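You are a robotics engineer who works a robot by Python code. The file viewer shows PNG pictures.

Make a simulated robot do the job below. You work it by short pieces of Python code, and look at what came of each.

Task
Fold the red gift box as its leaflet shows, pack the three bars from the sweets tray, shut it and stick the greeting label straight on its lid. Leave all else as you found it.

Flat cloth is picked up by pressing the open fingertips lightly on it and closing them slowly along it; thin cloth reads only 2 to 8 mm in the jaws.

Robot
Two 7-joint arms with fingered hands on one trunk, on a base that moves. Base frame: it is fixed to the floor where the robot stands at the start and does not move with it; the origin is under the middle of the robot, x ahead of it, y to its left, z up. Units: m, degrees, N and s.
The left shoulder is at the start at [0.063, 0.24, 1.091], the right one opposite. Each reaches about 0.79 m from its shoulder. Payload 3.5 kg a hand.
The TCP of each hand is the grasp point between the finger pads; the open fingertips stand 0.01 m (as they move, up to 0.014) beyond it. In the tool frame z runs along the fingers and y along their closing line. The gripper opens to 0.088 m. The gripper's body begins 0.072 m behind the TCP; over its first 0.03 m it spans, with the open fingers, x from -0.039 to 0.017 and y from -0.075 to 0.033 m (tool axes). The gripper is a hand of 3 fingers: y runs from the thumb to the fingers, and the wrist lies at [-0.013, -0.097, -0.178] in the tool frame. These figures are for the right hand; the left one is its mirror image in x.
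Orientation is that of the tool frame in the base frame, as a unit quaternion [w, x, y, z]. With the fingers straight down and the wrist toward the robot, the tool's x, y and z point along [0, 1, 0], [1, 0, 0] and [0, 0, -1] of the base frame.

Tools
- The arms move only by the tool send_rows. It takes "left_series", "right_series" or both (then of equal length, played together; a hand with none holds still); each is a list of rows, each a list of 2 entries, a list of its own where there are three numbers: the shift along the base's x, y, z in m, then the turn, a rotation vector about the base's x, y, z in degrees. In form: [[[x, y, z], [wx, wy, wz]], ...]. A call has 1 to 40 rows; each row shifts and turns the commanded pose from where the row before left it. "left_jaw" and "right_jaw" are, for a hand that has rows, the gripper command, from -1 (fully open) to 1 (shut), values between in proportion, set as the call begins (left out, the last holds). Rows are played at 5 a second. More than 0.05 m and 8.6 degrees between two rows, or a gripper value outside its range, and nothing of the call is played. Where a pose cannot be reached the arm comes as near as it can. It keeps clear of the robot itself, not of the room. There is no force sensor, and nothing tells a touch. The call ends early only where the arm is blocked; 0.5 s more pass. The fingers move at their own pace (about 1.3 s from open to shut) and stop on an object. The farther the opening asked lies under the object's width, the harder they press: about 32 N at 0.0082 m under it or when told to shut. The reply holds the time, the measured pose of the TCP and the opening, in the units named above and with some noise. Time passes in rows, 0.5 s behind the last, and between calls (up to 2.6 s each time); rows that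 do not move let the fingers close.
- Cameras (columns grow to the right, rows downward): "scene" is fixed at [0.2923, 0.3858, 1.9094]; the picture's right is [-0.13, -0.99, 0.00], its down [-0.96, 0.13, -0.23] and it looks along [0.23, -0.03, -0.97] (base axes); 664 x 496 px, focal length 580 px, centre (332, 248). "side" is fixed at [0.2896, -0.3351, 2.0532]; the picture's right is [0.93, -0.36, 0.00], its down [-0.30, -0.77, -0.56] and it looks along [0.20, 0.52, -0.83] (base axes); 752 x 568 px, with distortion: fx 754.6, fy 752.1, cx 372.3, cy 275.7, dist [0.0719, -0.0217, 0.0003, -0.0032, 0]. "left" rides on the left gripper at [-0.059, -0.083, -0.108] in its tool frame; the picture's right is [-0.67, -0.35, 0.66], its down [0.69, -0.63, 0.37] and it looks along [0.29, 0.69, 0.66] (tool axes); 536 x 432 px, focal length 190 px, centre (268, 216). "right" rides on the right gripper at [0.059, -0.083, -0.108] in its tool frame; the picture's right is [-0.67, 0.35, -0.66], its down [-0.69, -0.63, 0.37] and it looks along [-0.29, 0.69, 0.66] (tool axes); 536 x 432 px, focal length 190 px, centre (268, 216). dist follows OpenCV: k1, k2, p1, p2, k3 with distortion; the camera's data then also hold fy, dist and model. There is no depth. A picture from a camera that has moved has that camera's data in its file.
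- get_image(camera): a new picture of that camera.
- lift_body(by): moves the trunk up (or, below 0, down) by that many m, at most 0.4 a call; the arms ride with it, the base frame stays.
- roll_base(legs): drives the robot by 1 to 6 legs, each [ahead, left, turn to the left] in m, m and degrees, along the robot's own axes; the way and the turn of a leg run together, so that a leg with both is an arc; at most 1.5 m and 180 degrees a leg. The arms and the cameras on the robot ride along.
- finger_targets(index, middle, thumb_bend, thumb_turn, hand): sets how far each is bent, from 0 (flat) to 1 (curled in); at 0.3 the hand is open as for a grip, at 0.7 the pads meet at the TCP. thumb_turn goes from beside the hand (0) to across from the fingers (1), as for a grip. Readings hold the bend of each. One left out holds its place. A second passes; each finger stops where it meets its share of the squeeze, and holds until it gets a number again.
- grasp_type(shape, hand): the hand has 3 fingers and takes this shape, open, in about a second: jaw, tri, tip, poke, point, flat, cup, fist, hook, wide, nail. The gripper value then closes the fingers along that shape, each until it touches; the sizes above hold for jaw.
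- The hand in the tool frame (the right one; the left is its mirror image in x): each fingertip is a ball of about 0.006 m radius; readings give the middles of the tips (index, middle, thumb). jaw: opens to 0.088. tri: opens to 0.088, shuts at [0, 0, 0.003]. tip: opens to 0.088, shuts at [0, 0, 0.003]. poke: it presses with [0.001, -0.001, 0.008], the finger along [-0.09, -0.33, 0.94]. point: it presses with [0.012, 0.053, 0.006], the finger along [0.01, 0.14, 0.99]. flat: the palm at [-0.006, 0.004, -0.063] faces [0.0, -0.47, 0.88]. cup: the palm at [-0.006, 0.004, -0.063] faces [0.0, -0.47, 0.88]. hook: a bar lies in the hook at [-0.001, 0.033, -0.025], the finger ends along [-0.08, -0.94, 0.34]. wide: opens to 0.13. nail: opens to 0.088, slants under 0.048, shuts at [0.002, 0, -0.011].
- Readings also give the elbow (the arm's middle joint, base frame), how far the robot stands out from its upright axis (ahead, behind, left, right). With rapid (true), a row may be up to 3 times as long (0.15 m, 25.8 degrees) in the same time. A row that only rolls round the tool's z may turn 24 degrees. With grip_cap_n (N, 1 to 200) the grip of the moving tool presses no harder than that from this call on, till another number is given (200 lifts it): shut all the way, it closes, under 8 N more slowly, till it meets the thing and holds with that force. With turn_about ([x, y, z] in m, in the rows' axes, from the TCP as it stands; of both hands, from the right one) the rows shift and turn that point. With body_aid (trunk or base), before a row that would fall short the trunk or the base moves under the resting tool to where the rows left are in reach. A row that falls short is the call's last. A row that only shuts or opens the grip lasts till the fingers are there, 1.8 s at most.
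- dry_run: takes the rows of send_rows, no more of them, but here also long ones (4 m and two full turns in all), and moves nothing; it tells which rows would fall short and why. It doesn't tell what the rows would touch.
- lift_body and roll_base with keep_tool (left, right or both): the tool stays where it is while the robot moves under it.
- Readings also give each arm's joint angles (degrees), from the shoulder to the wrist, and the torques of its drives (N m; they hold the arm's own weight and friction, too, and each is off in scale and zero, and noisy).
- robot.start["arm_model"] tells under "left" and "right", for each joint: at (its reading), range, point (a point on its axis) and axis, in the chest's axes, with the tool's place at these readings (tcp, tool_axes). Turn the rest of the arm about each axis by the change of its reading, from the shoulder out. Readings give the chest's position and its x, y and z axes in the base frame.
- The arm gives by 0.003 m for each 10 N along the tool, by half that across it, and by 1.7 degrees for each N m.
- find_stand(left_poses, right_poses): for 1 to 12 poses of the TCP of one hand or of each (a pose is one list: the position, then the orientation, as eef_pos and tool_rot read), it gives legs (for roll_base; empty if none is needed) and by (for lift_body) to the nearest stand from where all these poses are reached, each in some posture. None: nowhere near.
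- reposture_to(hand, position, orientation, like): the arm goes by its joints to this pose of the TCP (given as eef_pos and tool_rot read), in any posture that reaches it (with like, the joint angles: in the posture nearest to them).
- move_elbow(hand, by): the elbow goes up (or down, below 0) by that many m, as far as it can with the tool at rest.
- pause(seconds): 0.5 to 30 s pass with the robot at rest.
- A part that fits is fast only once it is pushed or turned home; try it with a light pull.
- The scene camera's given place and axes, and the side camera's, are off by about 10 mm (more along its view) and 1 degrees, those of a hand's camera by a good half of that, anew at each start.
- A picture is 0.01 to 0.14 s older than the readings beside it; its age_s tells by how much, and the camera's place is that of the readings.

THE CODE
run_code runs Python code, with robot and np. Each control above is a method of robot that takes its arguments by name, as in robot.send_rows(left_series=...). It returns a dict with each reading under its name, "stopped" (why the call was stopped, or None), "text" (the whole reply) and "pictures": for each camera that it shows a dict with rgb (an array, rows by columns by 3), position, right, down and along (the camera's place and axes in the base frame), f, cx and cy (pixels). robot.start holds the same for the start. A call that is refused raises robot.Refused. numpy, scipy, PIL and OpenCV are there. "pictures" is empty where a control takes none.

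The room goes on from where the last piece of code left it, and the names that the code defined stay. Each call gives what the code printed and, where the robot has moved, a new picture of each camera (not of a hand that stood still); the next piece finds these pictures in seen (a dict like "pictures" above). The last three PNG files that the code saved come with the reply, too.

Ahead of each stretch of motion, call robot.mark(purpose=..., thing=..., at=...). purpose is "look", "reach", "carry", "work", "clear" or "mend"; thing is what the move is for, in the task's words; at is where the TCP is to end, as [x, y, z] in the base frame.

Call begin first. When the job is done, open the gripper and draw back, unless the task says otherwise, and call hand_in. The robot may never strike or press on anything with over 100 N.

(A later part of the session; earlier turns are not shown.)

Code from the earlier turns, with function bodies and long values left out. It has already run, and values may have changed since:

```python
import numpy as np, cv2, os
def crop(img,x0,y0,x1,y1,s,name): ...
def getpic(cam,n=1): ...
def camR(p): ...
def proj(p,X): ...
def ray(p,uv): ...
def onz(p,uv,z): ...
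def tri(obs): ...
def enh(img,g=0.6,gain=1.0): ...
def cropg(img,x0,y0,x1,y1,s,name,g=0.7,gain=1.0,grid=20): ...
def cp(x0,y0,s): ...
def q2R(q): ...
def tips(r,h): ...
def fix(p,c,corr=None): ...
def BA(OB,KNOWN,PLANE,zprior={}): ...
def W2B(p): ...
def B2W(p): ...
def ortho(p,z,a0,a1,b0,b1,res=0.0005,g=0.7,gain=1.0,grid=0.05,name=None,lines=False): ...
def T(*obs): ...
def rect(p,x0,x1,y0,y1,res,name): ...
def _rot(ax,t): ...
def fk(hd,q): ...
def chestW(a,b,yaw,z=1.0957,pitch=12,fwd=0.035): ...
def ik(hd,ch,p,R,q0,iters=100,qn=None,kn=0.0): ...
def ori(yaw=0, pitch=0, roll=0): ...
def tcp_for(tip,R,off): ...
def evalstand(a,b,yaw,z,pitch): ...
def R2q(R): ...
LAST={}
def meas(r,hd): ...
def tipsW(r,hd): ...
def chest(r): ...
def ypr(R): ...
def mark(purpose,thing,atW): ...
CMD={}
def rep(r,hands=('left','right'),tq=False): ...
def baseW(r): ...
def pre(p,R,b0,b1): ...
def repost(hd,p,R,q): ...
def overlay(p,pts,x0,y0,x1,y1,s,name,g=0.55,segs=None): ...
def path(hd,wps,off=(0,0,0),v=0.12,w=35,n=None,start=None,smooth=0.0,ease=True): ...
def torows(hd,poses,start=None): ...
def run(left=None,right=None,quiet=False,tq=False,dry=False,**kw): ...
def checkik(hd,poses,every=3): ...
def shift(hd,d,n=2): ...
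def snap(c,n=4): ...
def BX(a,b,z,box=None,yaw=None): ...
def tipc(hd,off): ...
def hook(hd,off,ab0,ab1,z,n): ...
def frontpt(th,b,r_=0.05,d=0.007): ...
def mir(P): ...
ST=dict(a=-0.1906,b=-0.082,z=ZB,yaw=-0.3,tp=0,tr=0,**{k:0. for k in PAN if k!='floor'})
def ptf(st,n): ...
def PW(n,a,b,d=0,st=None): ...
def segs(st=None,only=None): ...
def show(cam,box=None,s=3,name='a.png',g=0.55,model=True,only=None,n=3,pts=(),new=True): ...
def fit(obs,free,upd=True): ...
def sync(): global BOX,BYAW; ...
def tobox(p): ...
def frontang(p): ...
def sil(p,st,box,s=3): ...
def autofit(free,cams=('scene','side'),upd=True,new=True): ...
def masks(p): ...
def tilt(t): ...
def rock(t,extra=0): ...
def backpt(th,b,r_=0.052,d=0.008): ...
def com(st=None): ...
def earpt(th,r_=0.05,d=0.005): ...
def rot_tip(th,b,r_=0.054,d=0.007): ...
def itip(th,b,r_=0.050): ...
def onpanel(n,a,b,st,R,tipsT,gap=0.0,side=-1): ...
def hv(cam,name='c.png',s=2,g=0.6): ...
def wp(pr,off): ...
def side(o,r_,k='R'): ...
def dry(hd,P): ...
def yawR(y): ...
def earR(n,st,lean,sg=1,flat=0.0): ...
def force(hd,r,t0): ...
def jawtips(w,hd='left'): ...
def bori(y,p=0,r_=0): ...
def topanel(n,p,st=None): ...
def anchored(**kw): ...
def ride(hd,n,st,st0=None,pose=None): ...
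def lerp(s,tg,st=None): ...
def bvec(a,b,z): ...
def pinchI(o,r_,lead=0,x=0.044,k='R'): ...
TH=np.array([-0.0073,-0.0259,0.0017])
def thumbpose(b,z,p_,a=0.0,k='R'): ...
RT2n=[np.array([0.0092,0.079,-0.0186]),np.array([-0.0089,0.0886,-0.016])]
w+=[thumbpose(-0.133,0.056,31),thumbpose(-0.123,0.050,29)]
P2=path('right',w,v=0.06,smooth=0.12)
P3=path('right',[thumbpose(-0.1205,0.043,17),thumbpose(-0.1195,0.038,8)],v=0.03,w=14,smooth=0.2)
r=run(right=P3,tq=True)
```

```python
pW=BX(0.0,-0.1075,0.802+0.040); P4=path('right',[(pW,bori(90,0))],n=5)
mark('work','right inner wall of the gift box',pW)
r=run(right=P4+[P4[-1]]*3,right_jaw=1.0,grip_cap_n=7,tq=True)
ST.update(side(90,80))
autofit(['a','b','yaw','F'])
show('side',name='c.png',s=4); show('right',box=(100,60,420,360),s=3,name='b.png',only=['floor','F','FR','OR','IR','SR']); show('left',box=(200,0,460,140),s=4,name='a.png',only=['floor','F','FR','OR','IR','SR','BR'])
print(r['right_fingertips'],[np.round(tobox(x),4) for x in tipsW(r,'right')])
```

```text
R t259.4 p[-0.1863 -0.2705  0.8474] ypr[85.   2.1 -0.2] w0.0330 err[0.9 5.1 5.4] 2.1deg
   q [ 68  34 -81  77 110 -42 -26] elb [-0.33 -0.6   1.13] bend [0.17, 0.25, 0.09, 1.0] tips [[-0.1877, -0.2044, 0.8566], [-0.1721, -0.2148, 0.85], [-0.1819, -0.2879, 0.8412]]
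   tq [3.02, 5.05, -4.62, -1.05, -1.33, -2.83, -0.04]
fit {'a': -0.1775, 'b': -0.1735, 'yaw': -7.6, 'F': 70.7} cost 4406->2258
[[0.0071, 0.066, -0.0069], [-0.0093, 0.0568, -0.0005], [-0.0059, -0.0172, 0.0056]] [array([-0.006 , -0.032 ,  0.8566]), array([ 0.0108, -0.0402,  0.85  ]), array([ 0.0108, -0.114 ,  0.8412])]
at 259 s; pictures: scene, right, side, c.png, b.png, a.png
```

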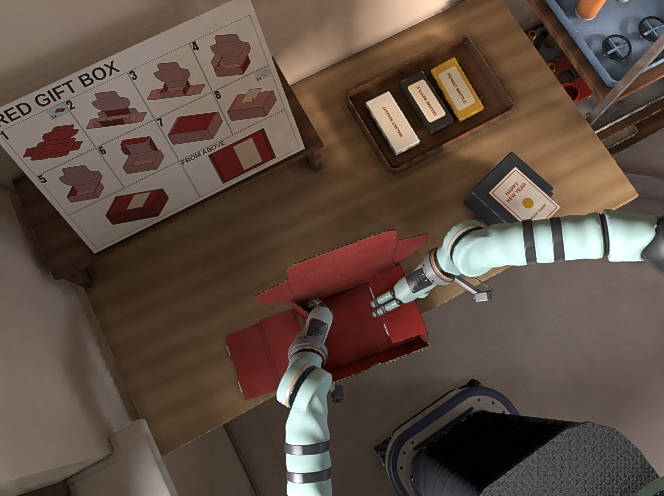

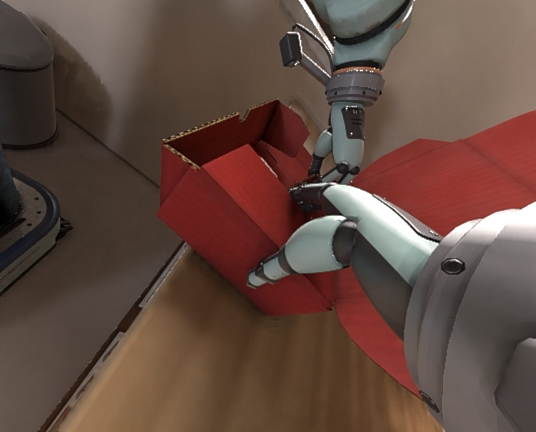

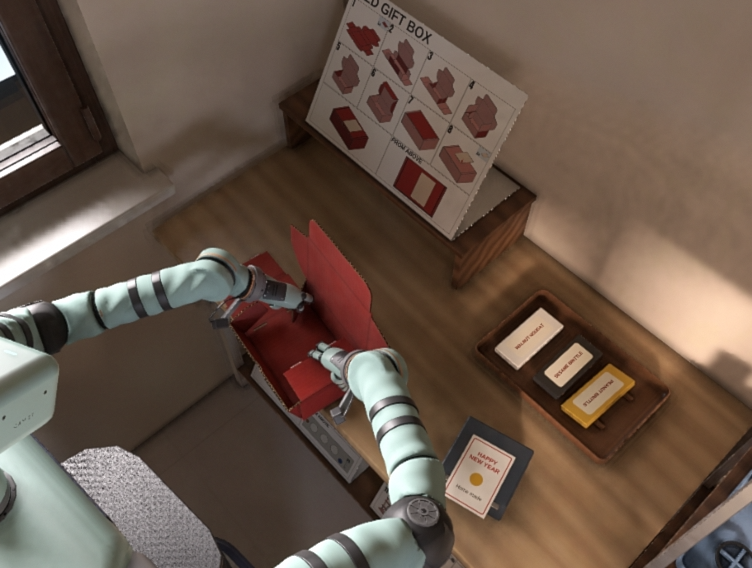

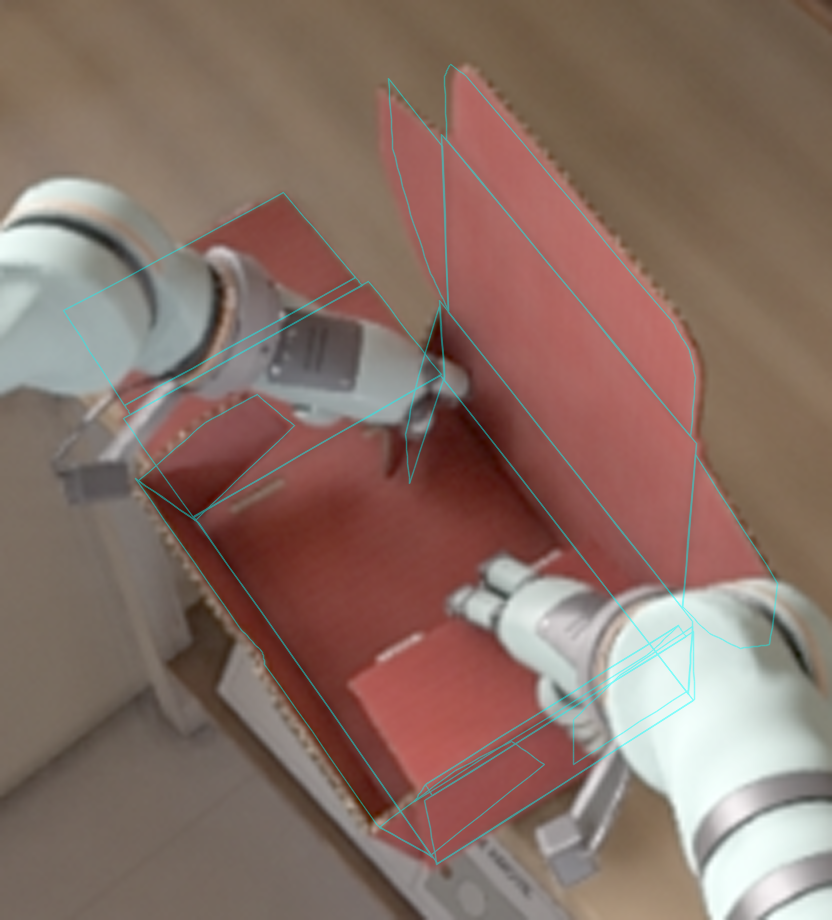

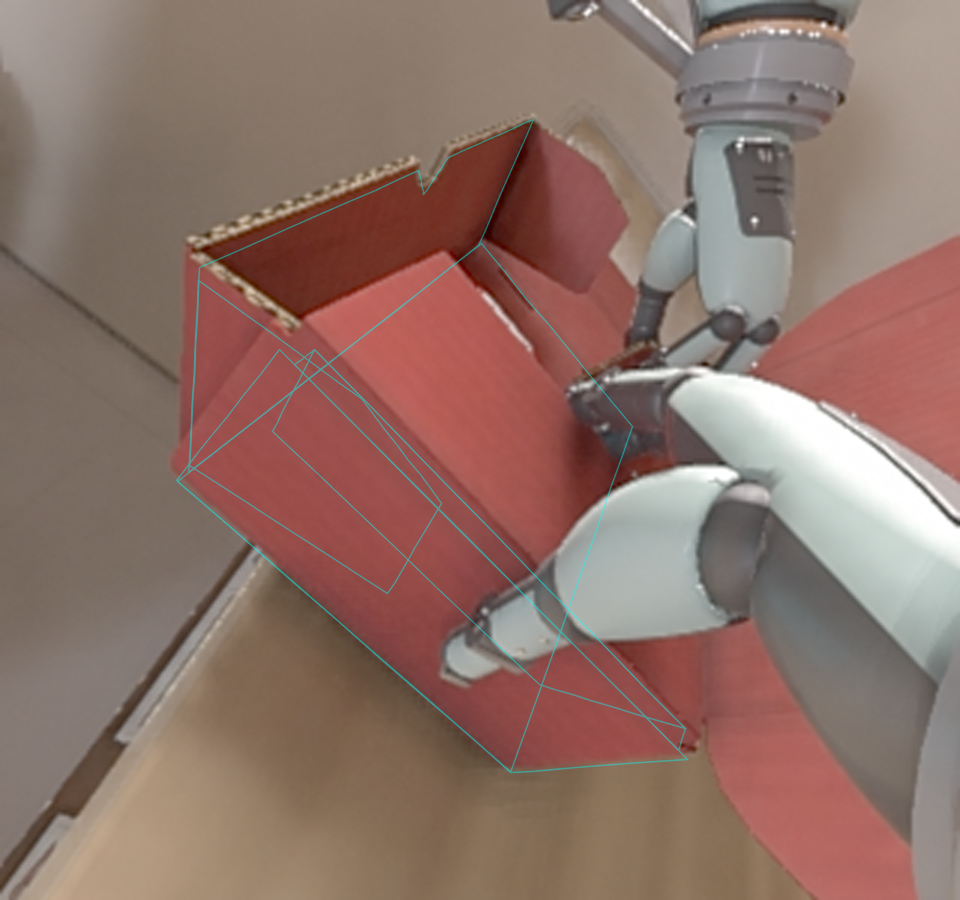

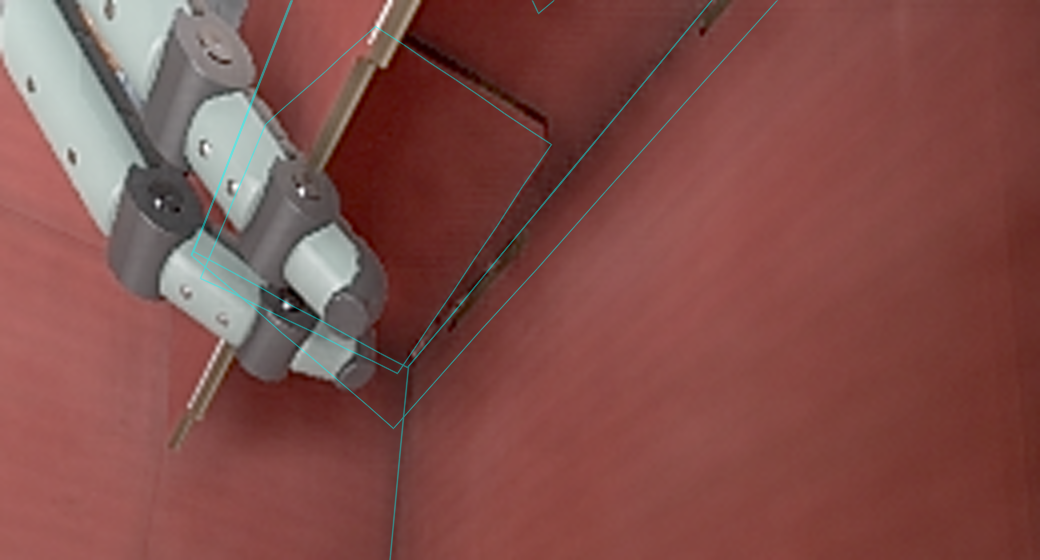

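```python
print(force('right',r,np.array([8.11,0.77,3.8,1.05,0.18,0.42,-0.03])))
mark('mend','right inner wall of the gift box',CMD['right'][0]+[0,0,0.02])
r=run(right=shift('right',[0,0,0.006],2),quiet=True)
r=robot.finger_targets(index=0.2,middle=0.2,hand='right'); rep(r,['right'],True)
ST.update(side(90,48))
autofit(['a','b','yaw','F','OR','IR'])
show('side',name='c.png',s=4); show('right',box=(100,60,420,360),s=3,name='b.png',only=['floor','F','FR','OR','IR','SR']); show('left',box=(200,0,460,140),s=4,name='a.png',only=['floor','F','FR','OR','IR','SR','BR'])
print(r['right_fingertips'],[np.round(tobox(x),4) for x in tipsW(r,'right')])
```

```text
[ -4.5 -12.5  -7.9]
R t261.5 p[-0.1862 -0.2755  0.8487] ypr[85.1  0.6 -0.2] w0.0741 err[1.  0.1 0.7] 0.6deg
   q [ 69  35 -82  77 109 -42 -24] elb [-0.33 -0.6   1.13] bend [0.09, 0.2, 0.33, 1.0] tips [[-0.1872, -0.2021, 0.8611], [-0.1719, -0.2113, 0.8517], [-0.1836, -0.2897, 0.8429]]
   tq [8.34, 3.42, 3.23, 0.08, -0.25, -0.03, 0.02]
fit {'a': -0.1755, 'b': -0.1755, 'yaw': -7.6, 'F': 69.2, 'OR': 90.5, 'IR': 48.0} cost 2749->2375
[[0.0072, 0.0731, -0.0117], [-0.0088, 0.0652, -0.0023], [-0.0038, -0.014, 0.0057]] [array([-0.0081, -0.028 ,  0.8611]), array([ 0.0083, -0.035 ,  0.8517]), array([ 0.0071, -0.1143,  0.8429])]
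at 261 s; pictures: scene, right, side, c.png, b.png, a.png
```

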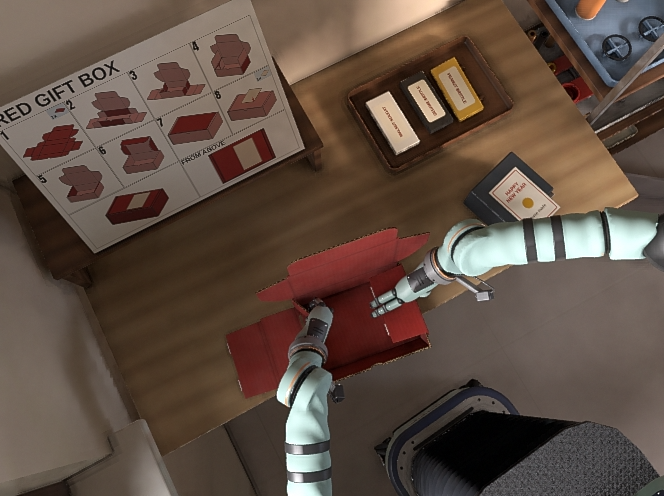

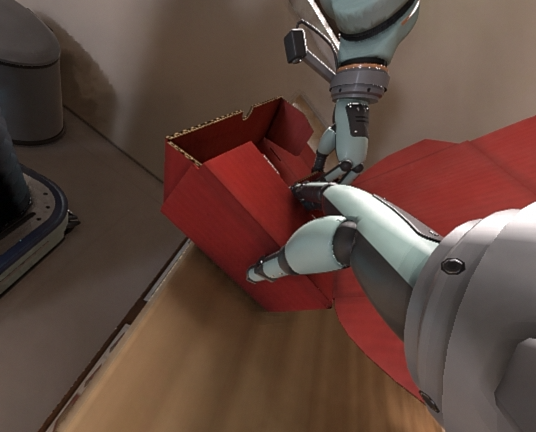

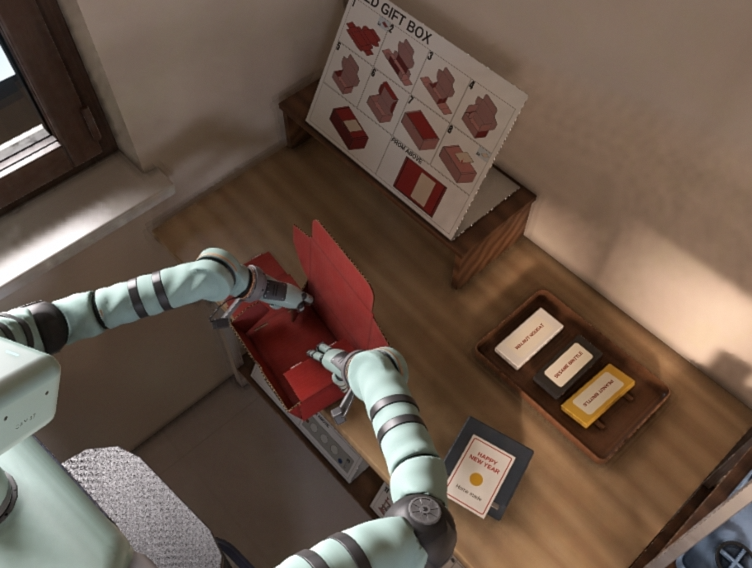

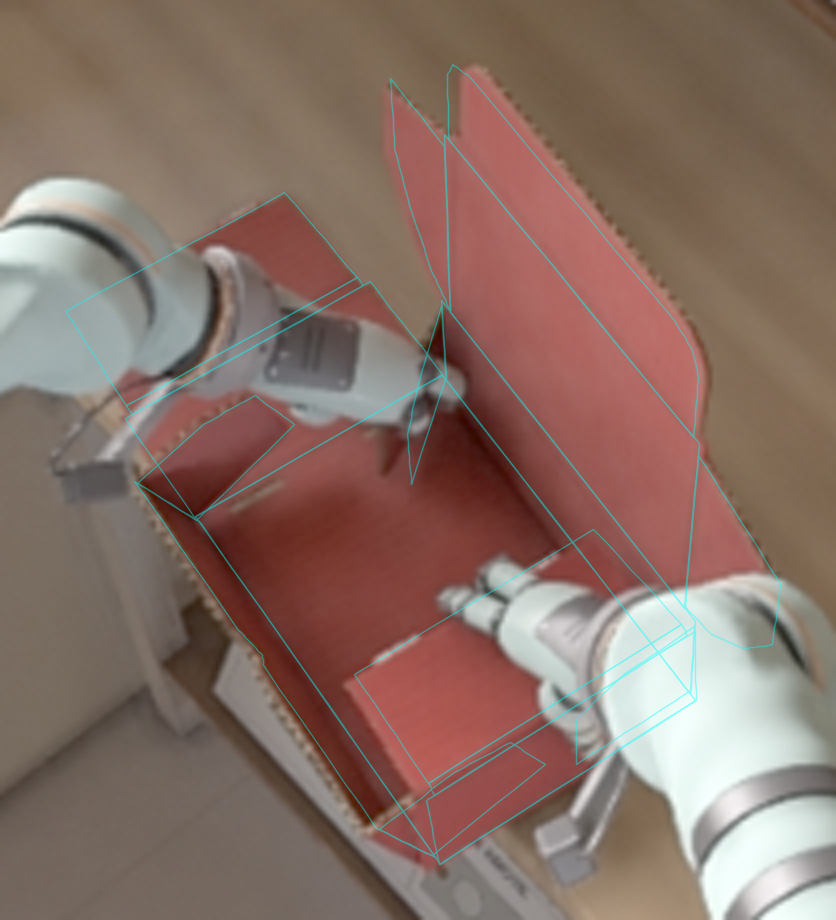

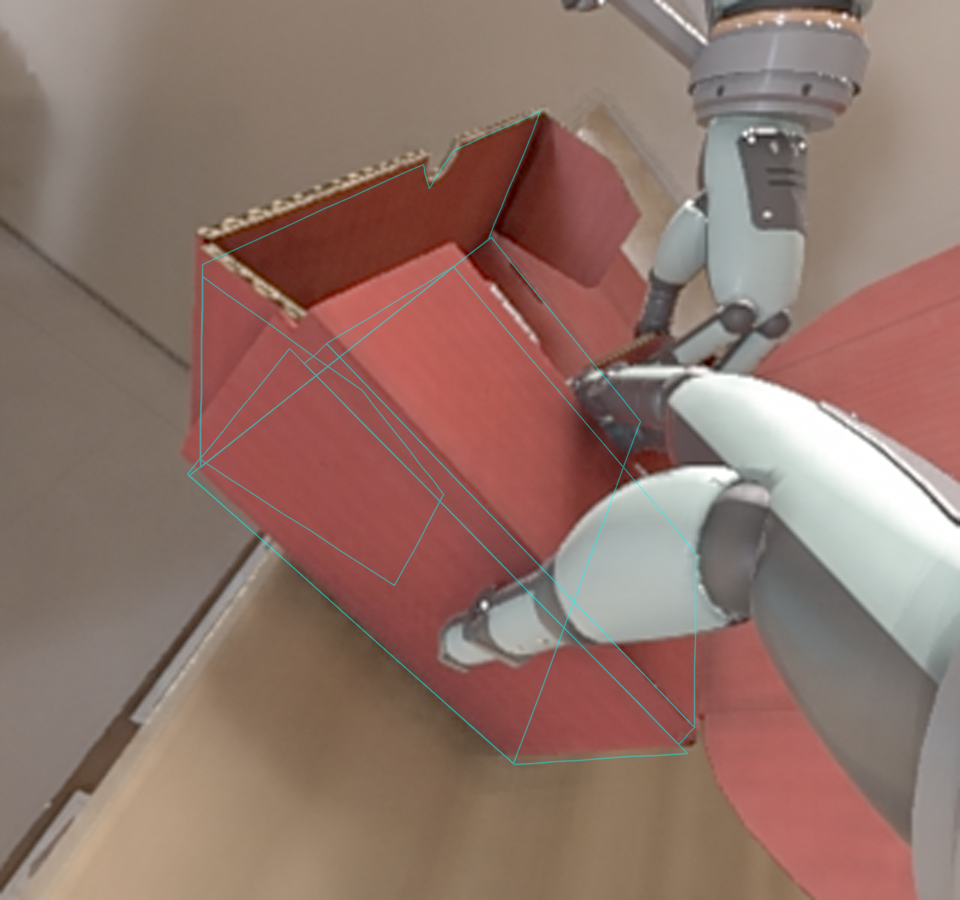

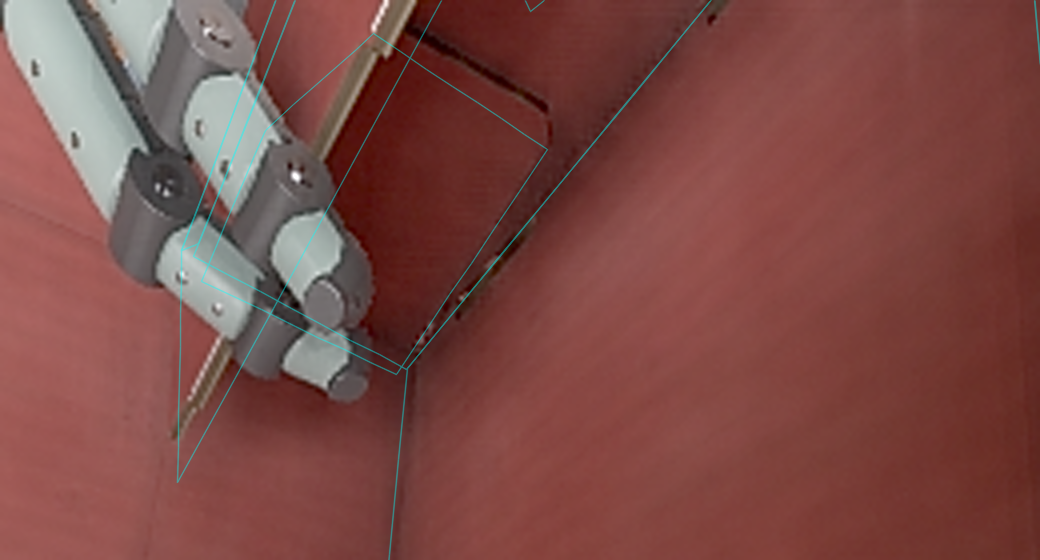

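```python
obs=[('right',(185,452),'OR',-0.07,-0.109),('right',(285,318),'OR',-0.07,-0.177),('right',(203,238),'F',-0.137,-0.105),('right',(455,243),'IR',-0.0633,-0.2495),('right',(695,743),'OR',0.07,-0.177),('right',(515,760),'OR',0.07,-0.109),('right',(542,110),'F',-0.137,0.105),
('side',(345,682),'IR',-0.0633,-0.2495),('side',(445,868),'OR',-0.07,-0.109),('side',(372,830),'F',-0.137,-0.105),('left',(176,437),'IR',0.0633,-0.2495),('left',(408,368),'floor',0.0695,-0.109),('left',(552,112),'BR',0.075,-0.17),('left',(412,30),'BR',0.119,-0.17),('side',(285,192),'IL',0.0633,0.2495)]
fit(obs,['a','b','yaw','OR','IR','F','B','BR'],upd=False)
fit(obs,['a','b','yaw','OR','IR','F','B','BR','tp','tr','z'],upd=False)
rep(LAST['r'],['left'],True); print(LAST['r']['left_fingertips'])
show('left',box=(100,0,536,400),s=2,name='c.png',only=['B','floor','F','FL','BL','BR','OR','IR']); show('scene',name='a.png',s=4)
```

```text
{'a': -0.1777, 'b': -0.173, 'yaw': -8.5, 'OR': 88.7, 'IR': 46.4, 'F': 69.6, 'B': 88.6, 'BR': 86.1} res [-0.1  1.4 -2.5  3.9 -0.5  1.5  0.3  1.5 -5.9  1.3 -2.5 -2.1  0.2 -0.6
  0.2 -2.7 -4.6 -1.1 -2.  -1.  -2.7  7.2  1.7 -1.7  3.5  5.3 -4.9 -5.4
  0.1 -0.6]
{'a': -0.1786, 'b': -0.1745, 'yaw': -8.1, 'OR': 88.1, 'IR': 48.5, 'F': 70.2, 'B': 90.8, 'BR': 89.2, 'tp': 0.0, 'tr': -1.1, 'z': 0.8033} res [-0.9  1.4 -1.9  2.   0.9 -0.7 -0.6  1.5 -2.1  1.8 -0.6 -1.2 -0.7 -0.7
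  0.4 -1.9 -4.  -1.  -1.5 -1.6 -2.9  5.9 -0.7 -3.8  2.8  6.3 -4.7 -6.1
 -0.5  1.4]
L t261.5 p[-0.1308 -0.0995  0.8355] ypr[-49.3   9.2  21. ] w0.0000 err[-1.8  0.2  3.3] 0.2deg
   q [ 30  29 -27  86  57 -54 -21] elb [-0.51  0.07  0.99] bend [0.71, 0.7, 0.68, 1.0] tips [[-0.1335, -0.102, 0.831], [-0.1204, -0.0976, 0.837], [-0.1334, -0.0933, 0.8339]]
   tq [9.74, 5.06, 3.26, 2.22, -0.24, -0.06, -0.17]
[[-0.0051, -0.0003, 0.0029], [0.009, 0.005, 0.0027], [0.0014, -0.0066, 0.0012]]
at 261 s; pictures: c.png, a.png
```

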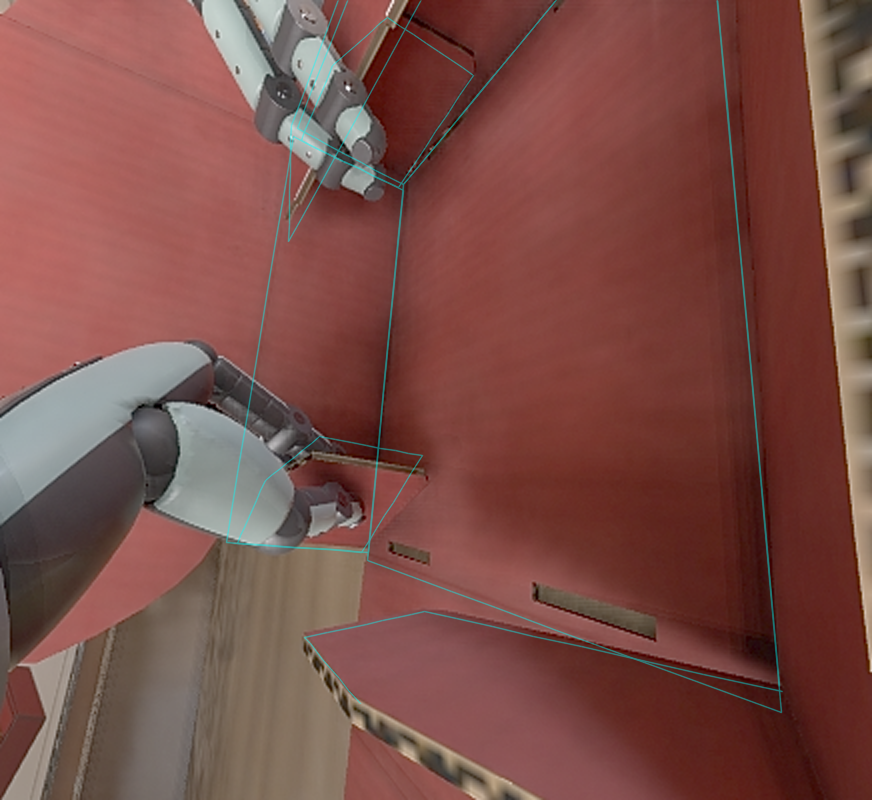

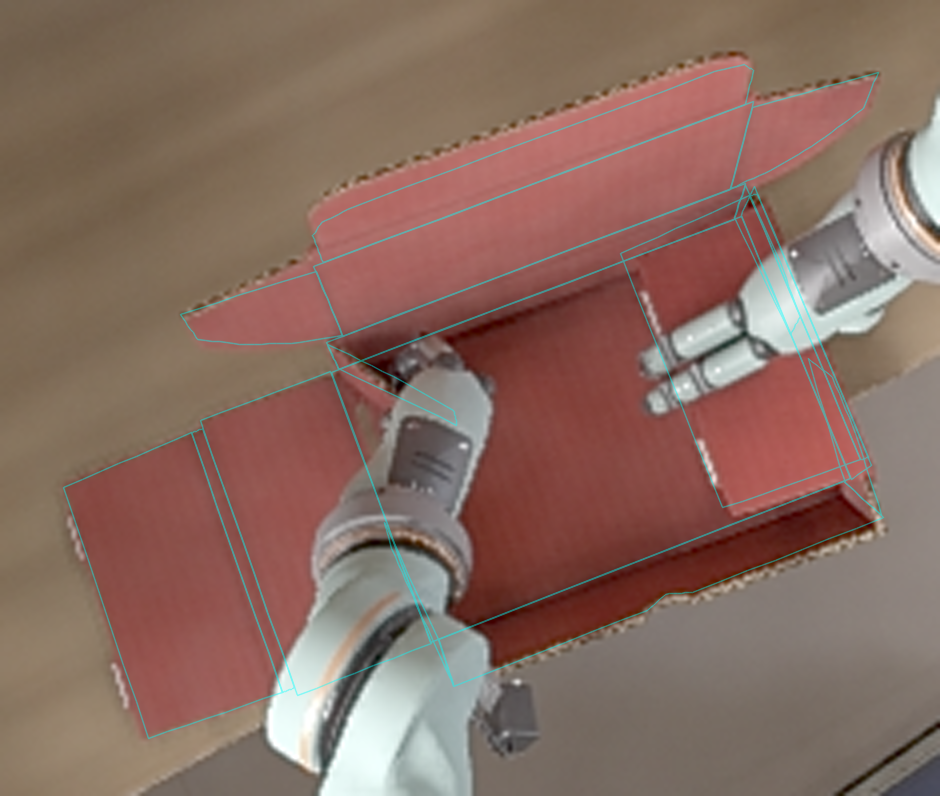

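```python
obs=[('scene',(66,479),'IL',0.0633,0.2495),('scene',(147,731),'IL',-0.0633,0.2495),('scene',(886,531),'F',-0.137,-0.105),('scene',(737,517),'IR',-0.0633,-0.2495),('scene',(641,270),'IR',0.0633,-0.2495),('scene',(757,192),'OR',0.07,-0.177),('scene',(880,72),'DR',0.246,-0.157),
('side',(345,682),'IR',-0.0633,-0.2495),('side',(445,868),'OR',-0.07,-0.109),('side',(372,830),'F',-0.137,-0.105),('side',(285,192),'IL',0.0633,0.2495),
('left',(288,218),'IR',0.0633,-0.2495),('left',(404,185),'floor',0.0695,-0.109),('left',(476,57),'BR',0.075,-0.17),('left',(427,477),'BL',0.075,0.17),('left',(312,455),'BL',0.119,0.17),('left',(220,543),'B',0.1385,0.105),('left',(305,637),'FL',-0.119,0.17)]
fit(obs,['a','b','yaw','OR','IR','F','B','BR','BL','lid','FL'],upd=False)
fit(obs,['a','b','yaw','OR','IR','F','B','BR','BL','lid','FL','tp','tr','z'],upd=False)
fit(obs,['a','b','yaw','OR','IR','F','B','BR','BL','lid','FL']); sync()
show('left',box=(100,0,536,400),s=2,name='c.png',only=['B','floor','F','FL','BL','BR','OR','IR']); show('scene',name='a.png',s=4); show('right',box=(100,60,420,360),s=3,name='b.png',only=['floor','F','FR','OR','IR','SR'])
```

```text
{'a': -0.1779, 'b': -0.1743, 'yaw': -8.3, 'OR': 85.1, 'IR': 51.1, 'F': 68.7, 'B': 84.6, 'BR': 84.3, 'BL': 124.4, 'lid': 1.6, 'FL': 87.6} res [-0.8  1.7 -0.7  1.8 -0.8 -0.9 -0.4 -1.9 -1.5 -4.2  3.2 -0.8 -0.4  0.2
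  2.1  0.2 -4.  -0.5 -1.8 -0.   0.1 -0.  -0.7  2.6  1.6 -2.9 -1.1  0.
 -0.5 -1.1  1.1  1.1  2.9 -0.8  0.5  0. ]
{'a': -0.1773, 'b': -0.1743, 'yaw': -8.1, 'OR': 86.0, 'IR': 50.8, 'F': 69.5, 'B': 85.3, 'BR': 82.1, 'BL': 123.8, 'lid': -1.5, 'FL': 87.0, 'tp': 1.5, 'tr': 0.7, 'z': 0.8022} res [-1.3  1.6 -0.7  1.9 -0.7 -1.  -0.5 -1.2 -1.6 -3.7  3.1 -0.4  0.5 -0.2
  1.7  1.1 -3.3 -0.1 -1.3  1.1 -0.4 -1.4 -1.   2.3  0.6 -2.3 -0.2  0.
 -1.1 -0.5  1.   0.7 -0.6 -1.3  0.8  0.1]
{'a': -0.1779, 'b': -0.1743, 'yaw': -8.3, 'OR': 85.1, 'IR': 51.1, 'F': 68.7, 'B': 84.6, 'BR': 84.3, 'BL': 124.4, 'lid': 1.6, 'FL': 87.6} res [-0.8  1.7 -0.7  1.8 -0.8 -0.9 -0.4 -1.9 -1.5 -4.2  3.2 -0.8 -0.4  0.2
  2.1  0.2 -4.  -0.5 -1.8 -0.   0.1 -0.  -0.7  2.6  1.6 -2.9 -1.1  0.
 -0.5 -1.1  1.1  1.1  2.9 -0.8  0.5  0. ]
at 261 s; pictures: c.png, a.png, b.png
```

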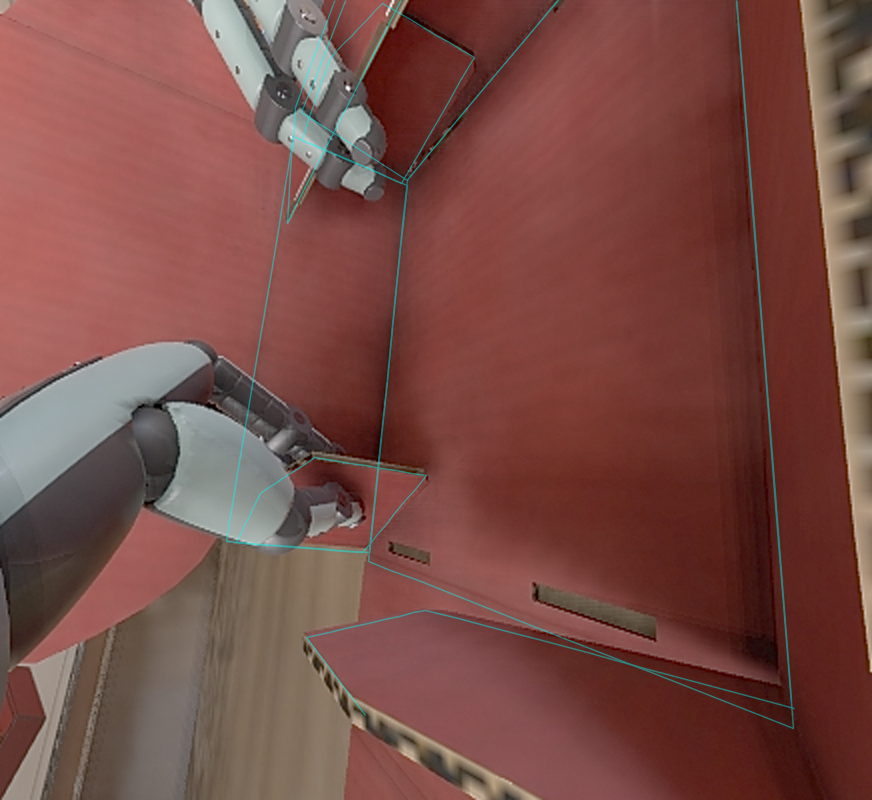

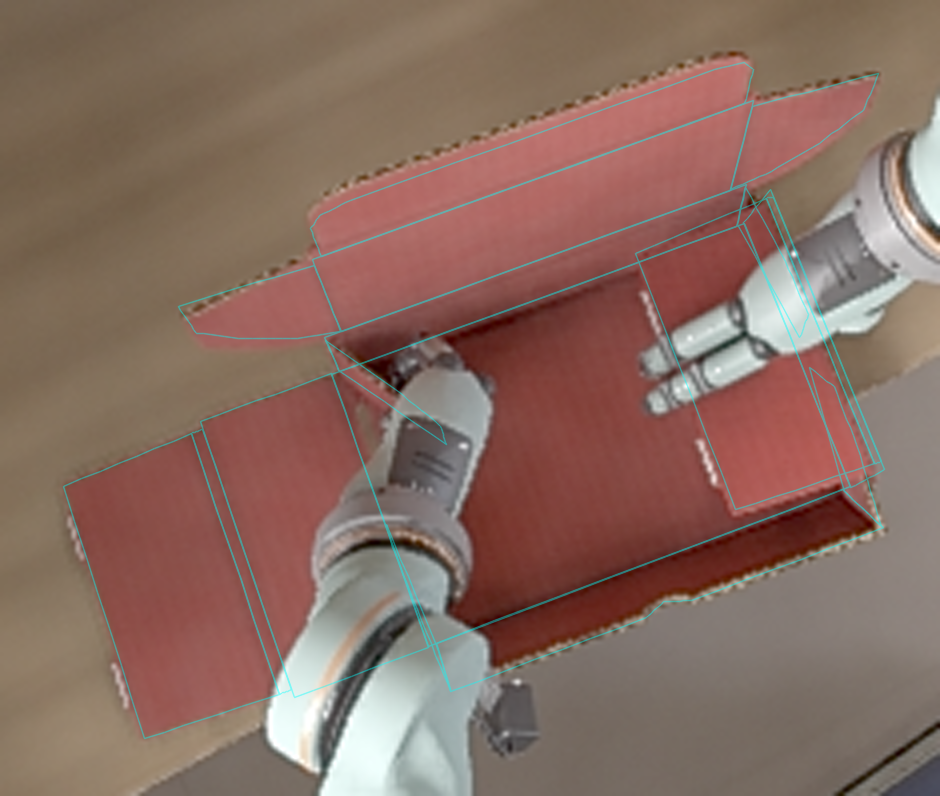

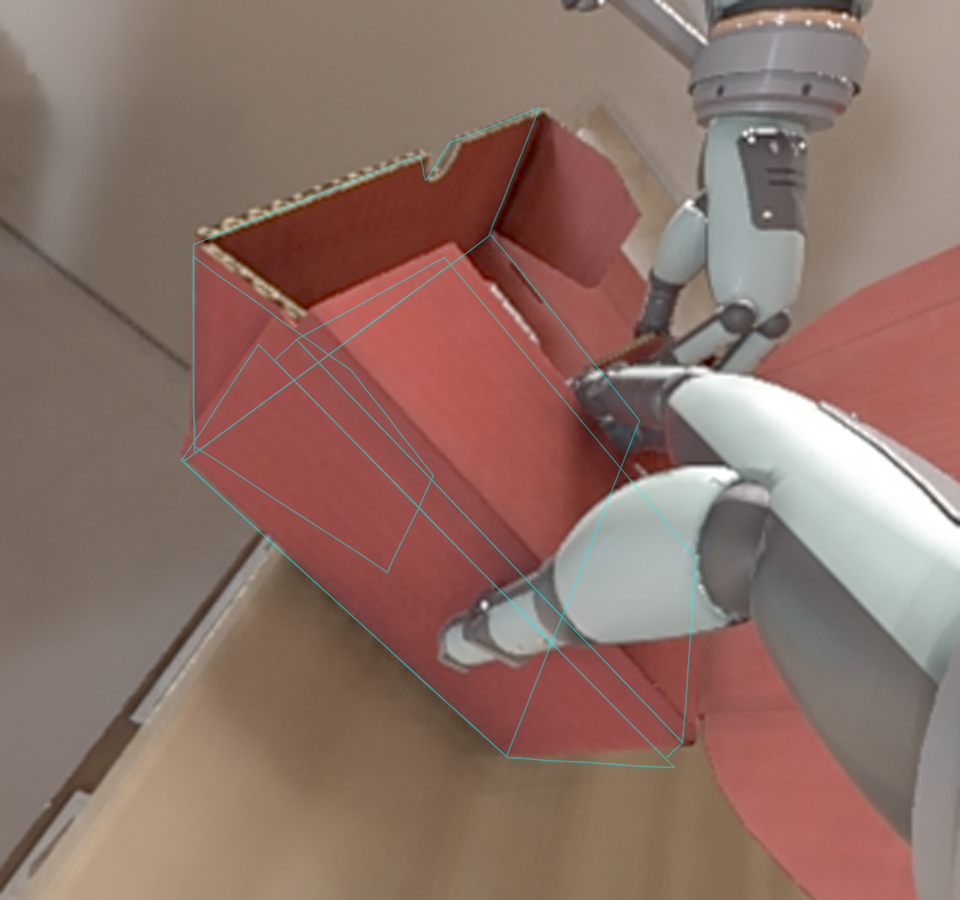

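```python
rep(LAST['r'])
for k in ['RIF','RMI','RT2','RM','LIF','LMF','LT2','LM','TO','THO','MO','TH']:
    print(k, globals().get(k))
show('scene',s=4,name='a.png'); show('side',s=4,name='b.png'); hv('right');
```

```text
L t261.5 p[-0.1308 -0.0995  0.8355] ypr[-49.3   9.2  21. ] w0.0000 err[-1.8  0.2  3.3] 0.2deg
   q [ 30  29 -27  86  57 -54 -21] elb [-0.51  0.07  0.99] bend [0.71, 0.7, 0.68, 1.0] tips [[-0.1335, -0.102, 0.831], [-0.1204, -0.0976, 0.837], [-0.1334, -0.0933, 0.8339]]
R t261.5 p[-0.1862 -0.2755  0.8487] ypr[85.1  0.6 -0.2] w0.0741 err[1.  0.1 0.7] 0.6deg
   q [ 69  35 -82  77 109 -42 -24] elb [-0.33 -0.6   1.13] bend [0.09, 0.2, 0.33, 1.0] tips [[-0.1872, -0.2021, 0.8611], [-0.1719, -0.2113, 0.8517], [-0.1836, -0.2897, 0.8429]]
RIF [ 0.0101  0.0809 -0.0208]
RMI [-0.0094  0.0889 -0.0158]
RT2 [array([ 0.0101,  0.0809, -0.0208]), array([-0.0094,  0.0889, -0.0158])]
RM [ 0.00035  0.0849  -0.0183 ]
LIF [-0.0086  0.079  -0.0176]
LMF [ 0.0087  0.0888 -0.0159]
LT2 [array([-0.0086,  0.079 , -0.0176]), array([ 0.0087,  0.0888, -0.0159])]
LM [ 5.000e-05  8.390e-02 -1.675e-02]
TO [array([0.005, 0.05 , 0.003]), array([-0.009,  0.05 ,  0.003])]
THO [ 0.    -0.05   0.001]
MO [-0.002  0.05   0.003]
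TH [-0.0073 -0.0259  0.0017]
at 261 s; pictures: a.png, b.png, c.png
```

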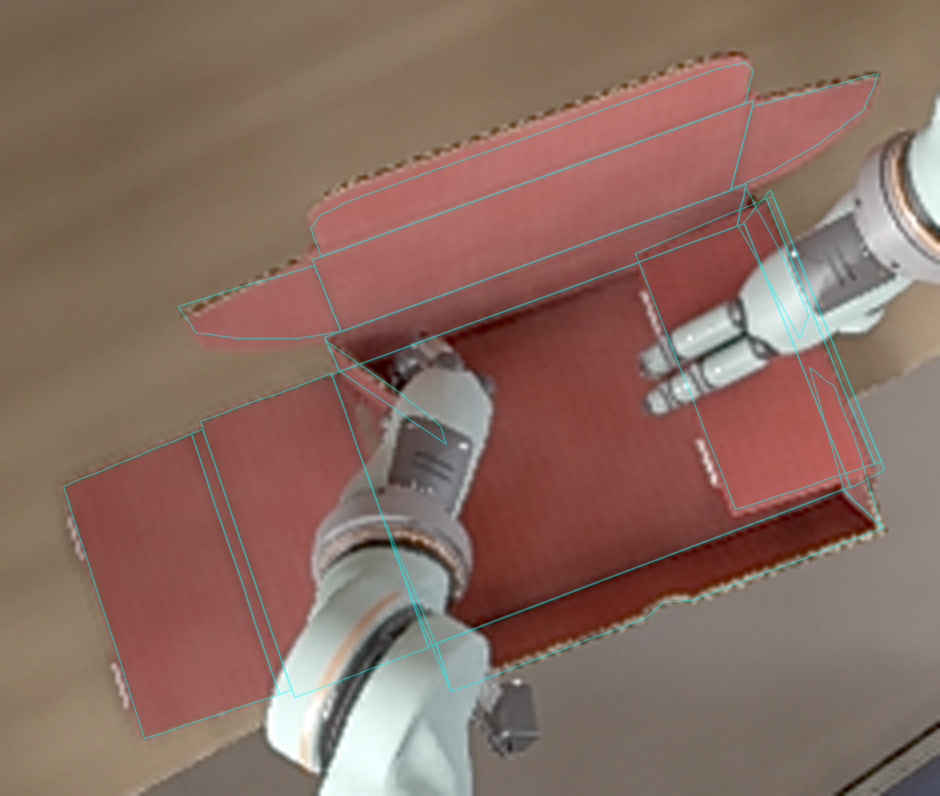

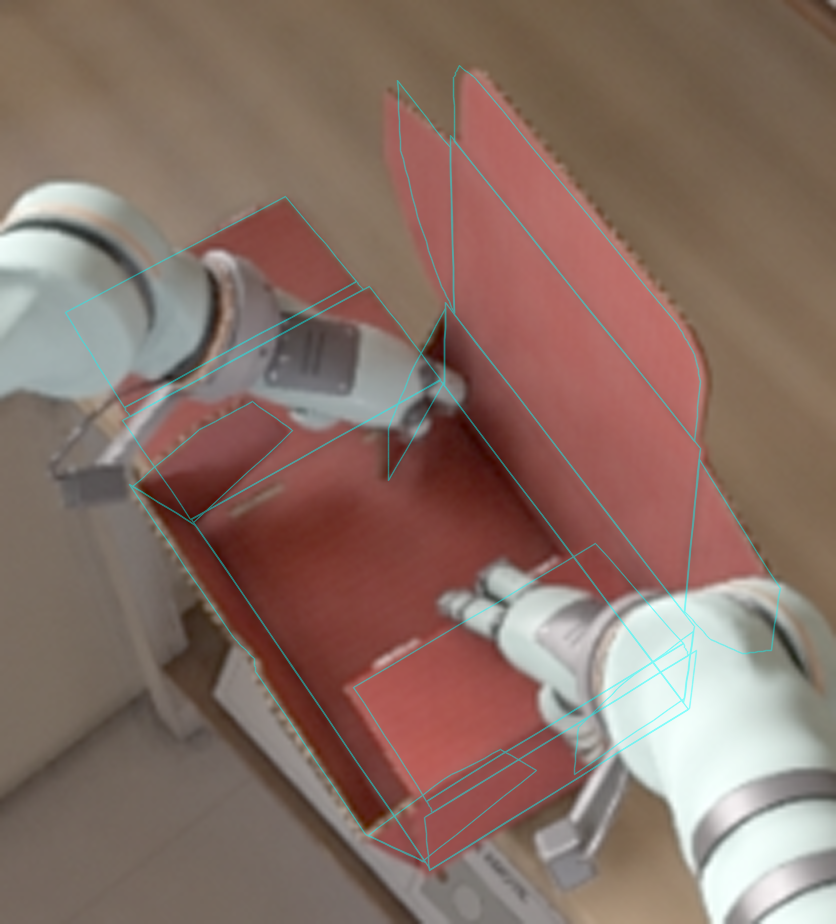

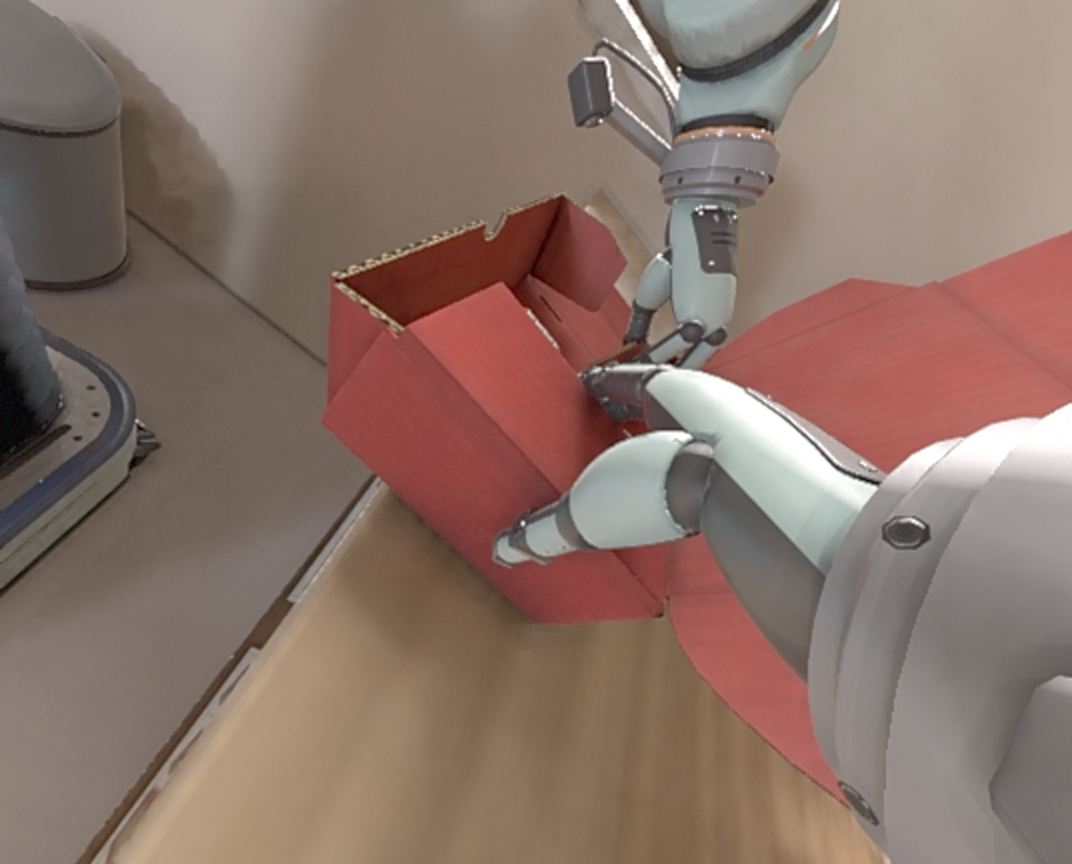

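```python
sync()
r=LAST['r']; p,R=meas(r,'right'); T=tipsW(r,'right')
print('tool tips',np.round((T-p)@R,4))
print('box tips',np.round([tobox(t) for t in T],4))
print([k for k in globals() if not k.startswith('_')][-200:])
print(r['text'][:2500])
```

```text
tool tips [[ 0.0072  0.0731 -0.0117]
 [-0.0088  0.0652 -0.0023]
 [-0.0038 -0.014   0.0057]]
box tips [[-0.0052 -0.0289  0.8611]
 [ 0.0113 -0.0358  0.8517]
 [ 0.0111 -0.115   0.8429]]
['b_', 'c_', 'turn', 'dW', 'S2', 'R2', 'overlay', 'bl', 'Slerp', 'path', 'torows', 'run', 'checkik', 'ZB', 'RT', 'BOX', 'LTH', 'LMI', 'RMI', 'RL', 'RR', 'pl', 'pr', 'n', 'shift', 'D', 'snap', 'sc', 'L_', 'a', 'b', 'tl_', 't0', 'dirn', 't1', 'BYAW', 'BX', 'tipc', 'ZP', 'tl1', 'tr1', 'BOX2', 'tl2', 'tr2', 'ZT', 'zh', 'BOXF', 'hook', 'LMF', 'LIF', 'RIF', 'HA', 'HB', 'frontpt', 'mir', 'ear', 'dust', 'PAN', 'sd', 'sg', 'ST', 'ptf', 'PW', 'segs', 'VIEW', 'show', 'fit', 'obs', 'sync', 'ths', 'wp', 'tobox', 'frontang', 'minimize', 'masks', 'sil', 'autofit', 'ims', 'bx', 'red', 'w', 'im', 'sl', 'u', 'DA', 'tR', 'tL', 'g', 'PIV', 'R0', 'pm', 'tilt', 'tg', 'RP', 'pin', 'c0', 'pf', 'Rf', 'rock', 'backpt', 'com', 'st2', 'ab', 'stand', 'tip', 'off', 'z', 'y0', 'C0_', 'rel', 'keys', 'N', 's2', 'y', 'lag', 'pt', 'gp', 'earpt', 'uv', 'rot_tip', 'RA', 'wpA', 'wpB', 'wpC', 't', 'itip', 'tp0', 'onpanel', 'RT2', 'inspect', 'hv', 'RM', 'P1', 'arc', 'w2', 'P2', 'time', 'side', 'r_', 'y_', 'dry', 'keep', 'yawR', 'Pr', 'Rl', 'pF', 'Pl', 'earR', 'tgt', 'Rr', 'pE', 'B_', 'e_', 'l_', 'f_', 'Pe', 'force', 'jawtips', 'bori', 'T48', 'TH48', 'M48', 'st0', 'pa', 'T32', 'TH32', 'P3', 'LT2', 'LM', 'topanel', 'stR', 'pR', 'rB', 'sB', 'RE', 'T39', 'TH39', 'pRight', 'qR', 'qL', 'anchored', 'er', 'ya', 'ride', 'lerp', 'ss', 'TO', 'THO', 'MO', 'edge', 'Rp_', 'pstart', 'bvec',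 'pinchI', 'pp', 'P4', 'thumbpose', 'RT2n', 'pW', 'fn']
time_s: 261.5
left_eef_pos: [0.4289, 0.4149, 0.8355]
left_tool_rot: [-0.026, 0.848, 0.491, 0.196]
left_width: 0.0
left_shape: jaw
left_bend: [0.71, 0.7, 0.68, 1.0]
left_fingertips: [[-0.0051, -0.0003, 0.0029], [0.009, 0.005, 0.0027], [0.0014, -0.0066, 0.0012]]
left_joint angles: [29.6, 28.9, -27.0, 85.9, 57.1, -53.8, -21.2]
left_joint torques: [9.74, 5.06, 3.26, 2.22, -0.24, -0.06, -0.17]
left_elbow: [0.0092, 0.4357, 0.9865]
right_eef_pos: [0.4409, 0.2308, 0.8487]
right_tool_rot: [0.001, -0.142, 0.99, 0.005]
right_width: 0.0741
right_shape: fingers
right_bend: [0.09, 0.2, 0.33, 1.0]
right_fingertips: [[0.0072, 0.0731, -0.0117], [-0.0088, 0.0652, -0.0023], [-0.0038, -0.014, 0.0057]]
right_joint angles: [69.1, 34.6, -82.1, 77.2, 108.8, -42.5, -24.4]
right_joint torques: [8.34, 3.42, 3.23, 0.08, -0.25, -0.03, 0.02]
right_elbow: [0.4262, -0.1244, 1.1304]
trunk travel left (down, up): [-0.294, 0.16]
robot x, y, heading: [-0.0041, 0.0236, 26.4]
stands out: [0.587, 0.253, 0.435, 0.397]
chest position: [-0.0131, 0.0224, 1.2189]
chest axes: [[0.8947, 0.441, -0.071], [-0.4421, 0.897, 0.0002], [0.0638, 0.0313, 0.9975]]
at 261 s; pictures: none, as the robot has not moved
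```

```python
r=LAST['r']; p,R=meas(r,'right'); Tt=(tipsW(r,'right')-p)@R
pc,Rc=CMD['right']; thW=pc+Rc@Tt[2]
P1=path('right',[(thW,ori(85,33,0))],off=Tt[2],w=30)
checkik('right',P1)
FM=np.array([-0.002,0.05,0.003])
ft=P1[-1][0]+P1[-1][1]@FM; print('tips',tobox(ft), topanel('IR',ft))
P2=path('right',[(ft,bori(55,22,0)),(ft,bori(20,17,0))],off=FM,start=P1[-1])
checkik('right',P1+P2)
P3=path('right',[(BX(0,-0.07,0.802+0.05),bori(15,3,-10)),(BX(0,-0.085,0.802+0.03),bori(8,-8,-15))],off=FM,start=P2[-1])
checkik('right',P1+P2+P3)
for P in (P1,P2,P3):
    p,R=P[-1]; print('wrist',np.round(p+R@[-0.013,-0.097,-0.178],3),'cam',np.round(p+R@[0.059,-0.083,-0.108],3),'thumb',np.round(tobox(p+R@[0,-0.07,-0.008]),3))
p,R=CMD['left']; print('Lwrist',p+R@[0.013,-0.097,-0.178],'Lcam',p+R@[-0.059,-0.083,-0.108])
print(np.round(ori(0,0,15),2))
```

```text
right ik err 0.0000 margin 29 [ 42.  32. -51.  72. 135. -46. -72.] end [ 42.  32. -51.  72. 135. -46. -72.] elbow [-0.4  -0.64  1.03]
tips [ 0.00528264 -0.06335457  0.87942131] [ 0.00528264 -0.22989968 -0.00868627]
right ik err 0.0022 margin 2 [  83.   28. -111.  107.  162.   78.  -84.] end [  76.   24. -100.  103.  162.   96.  -97.] elbow [-0.32 -0.54  1.13]
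right ik err 0.0022 margin 2 [  83.   28. -111.  107.  162.   78.  -84.] end [  60.   10.  -71.   82.  162.  122. -144.] elbow [-0.36 -0.5   1.05]
wrist [-0.19  -0.46   0.951] cam [-0.258 -0.404  0.9  ] thumb [ 0.009 -0.17   0.823]
wrist [-0.369 -0.288  1.01 ] cam [-0.351 -0.21   0.947] thumb [-0.106 -0.102  0.855]
wrist [-0.31  -0.217  1.028] cam [-0.306 -0.166  0.94 ] thumb [-0.117 -0.092  0.858]
Lwrist [-0.24359222 -0.03534359  0.98710011] Lcam [-0.26051611 -0.08229429  0.89884359]
[[ 0.    1.    0.  ]
 [ 0.97  0.    0.26]
 [ 0.26  0.   -0.97]]
at 261 s; pictures: none, as the robot has not moved
```

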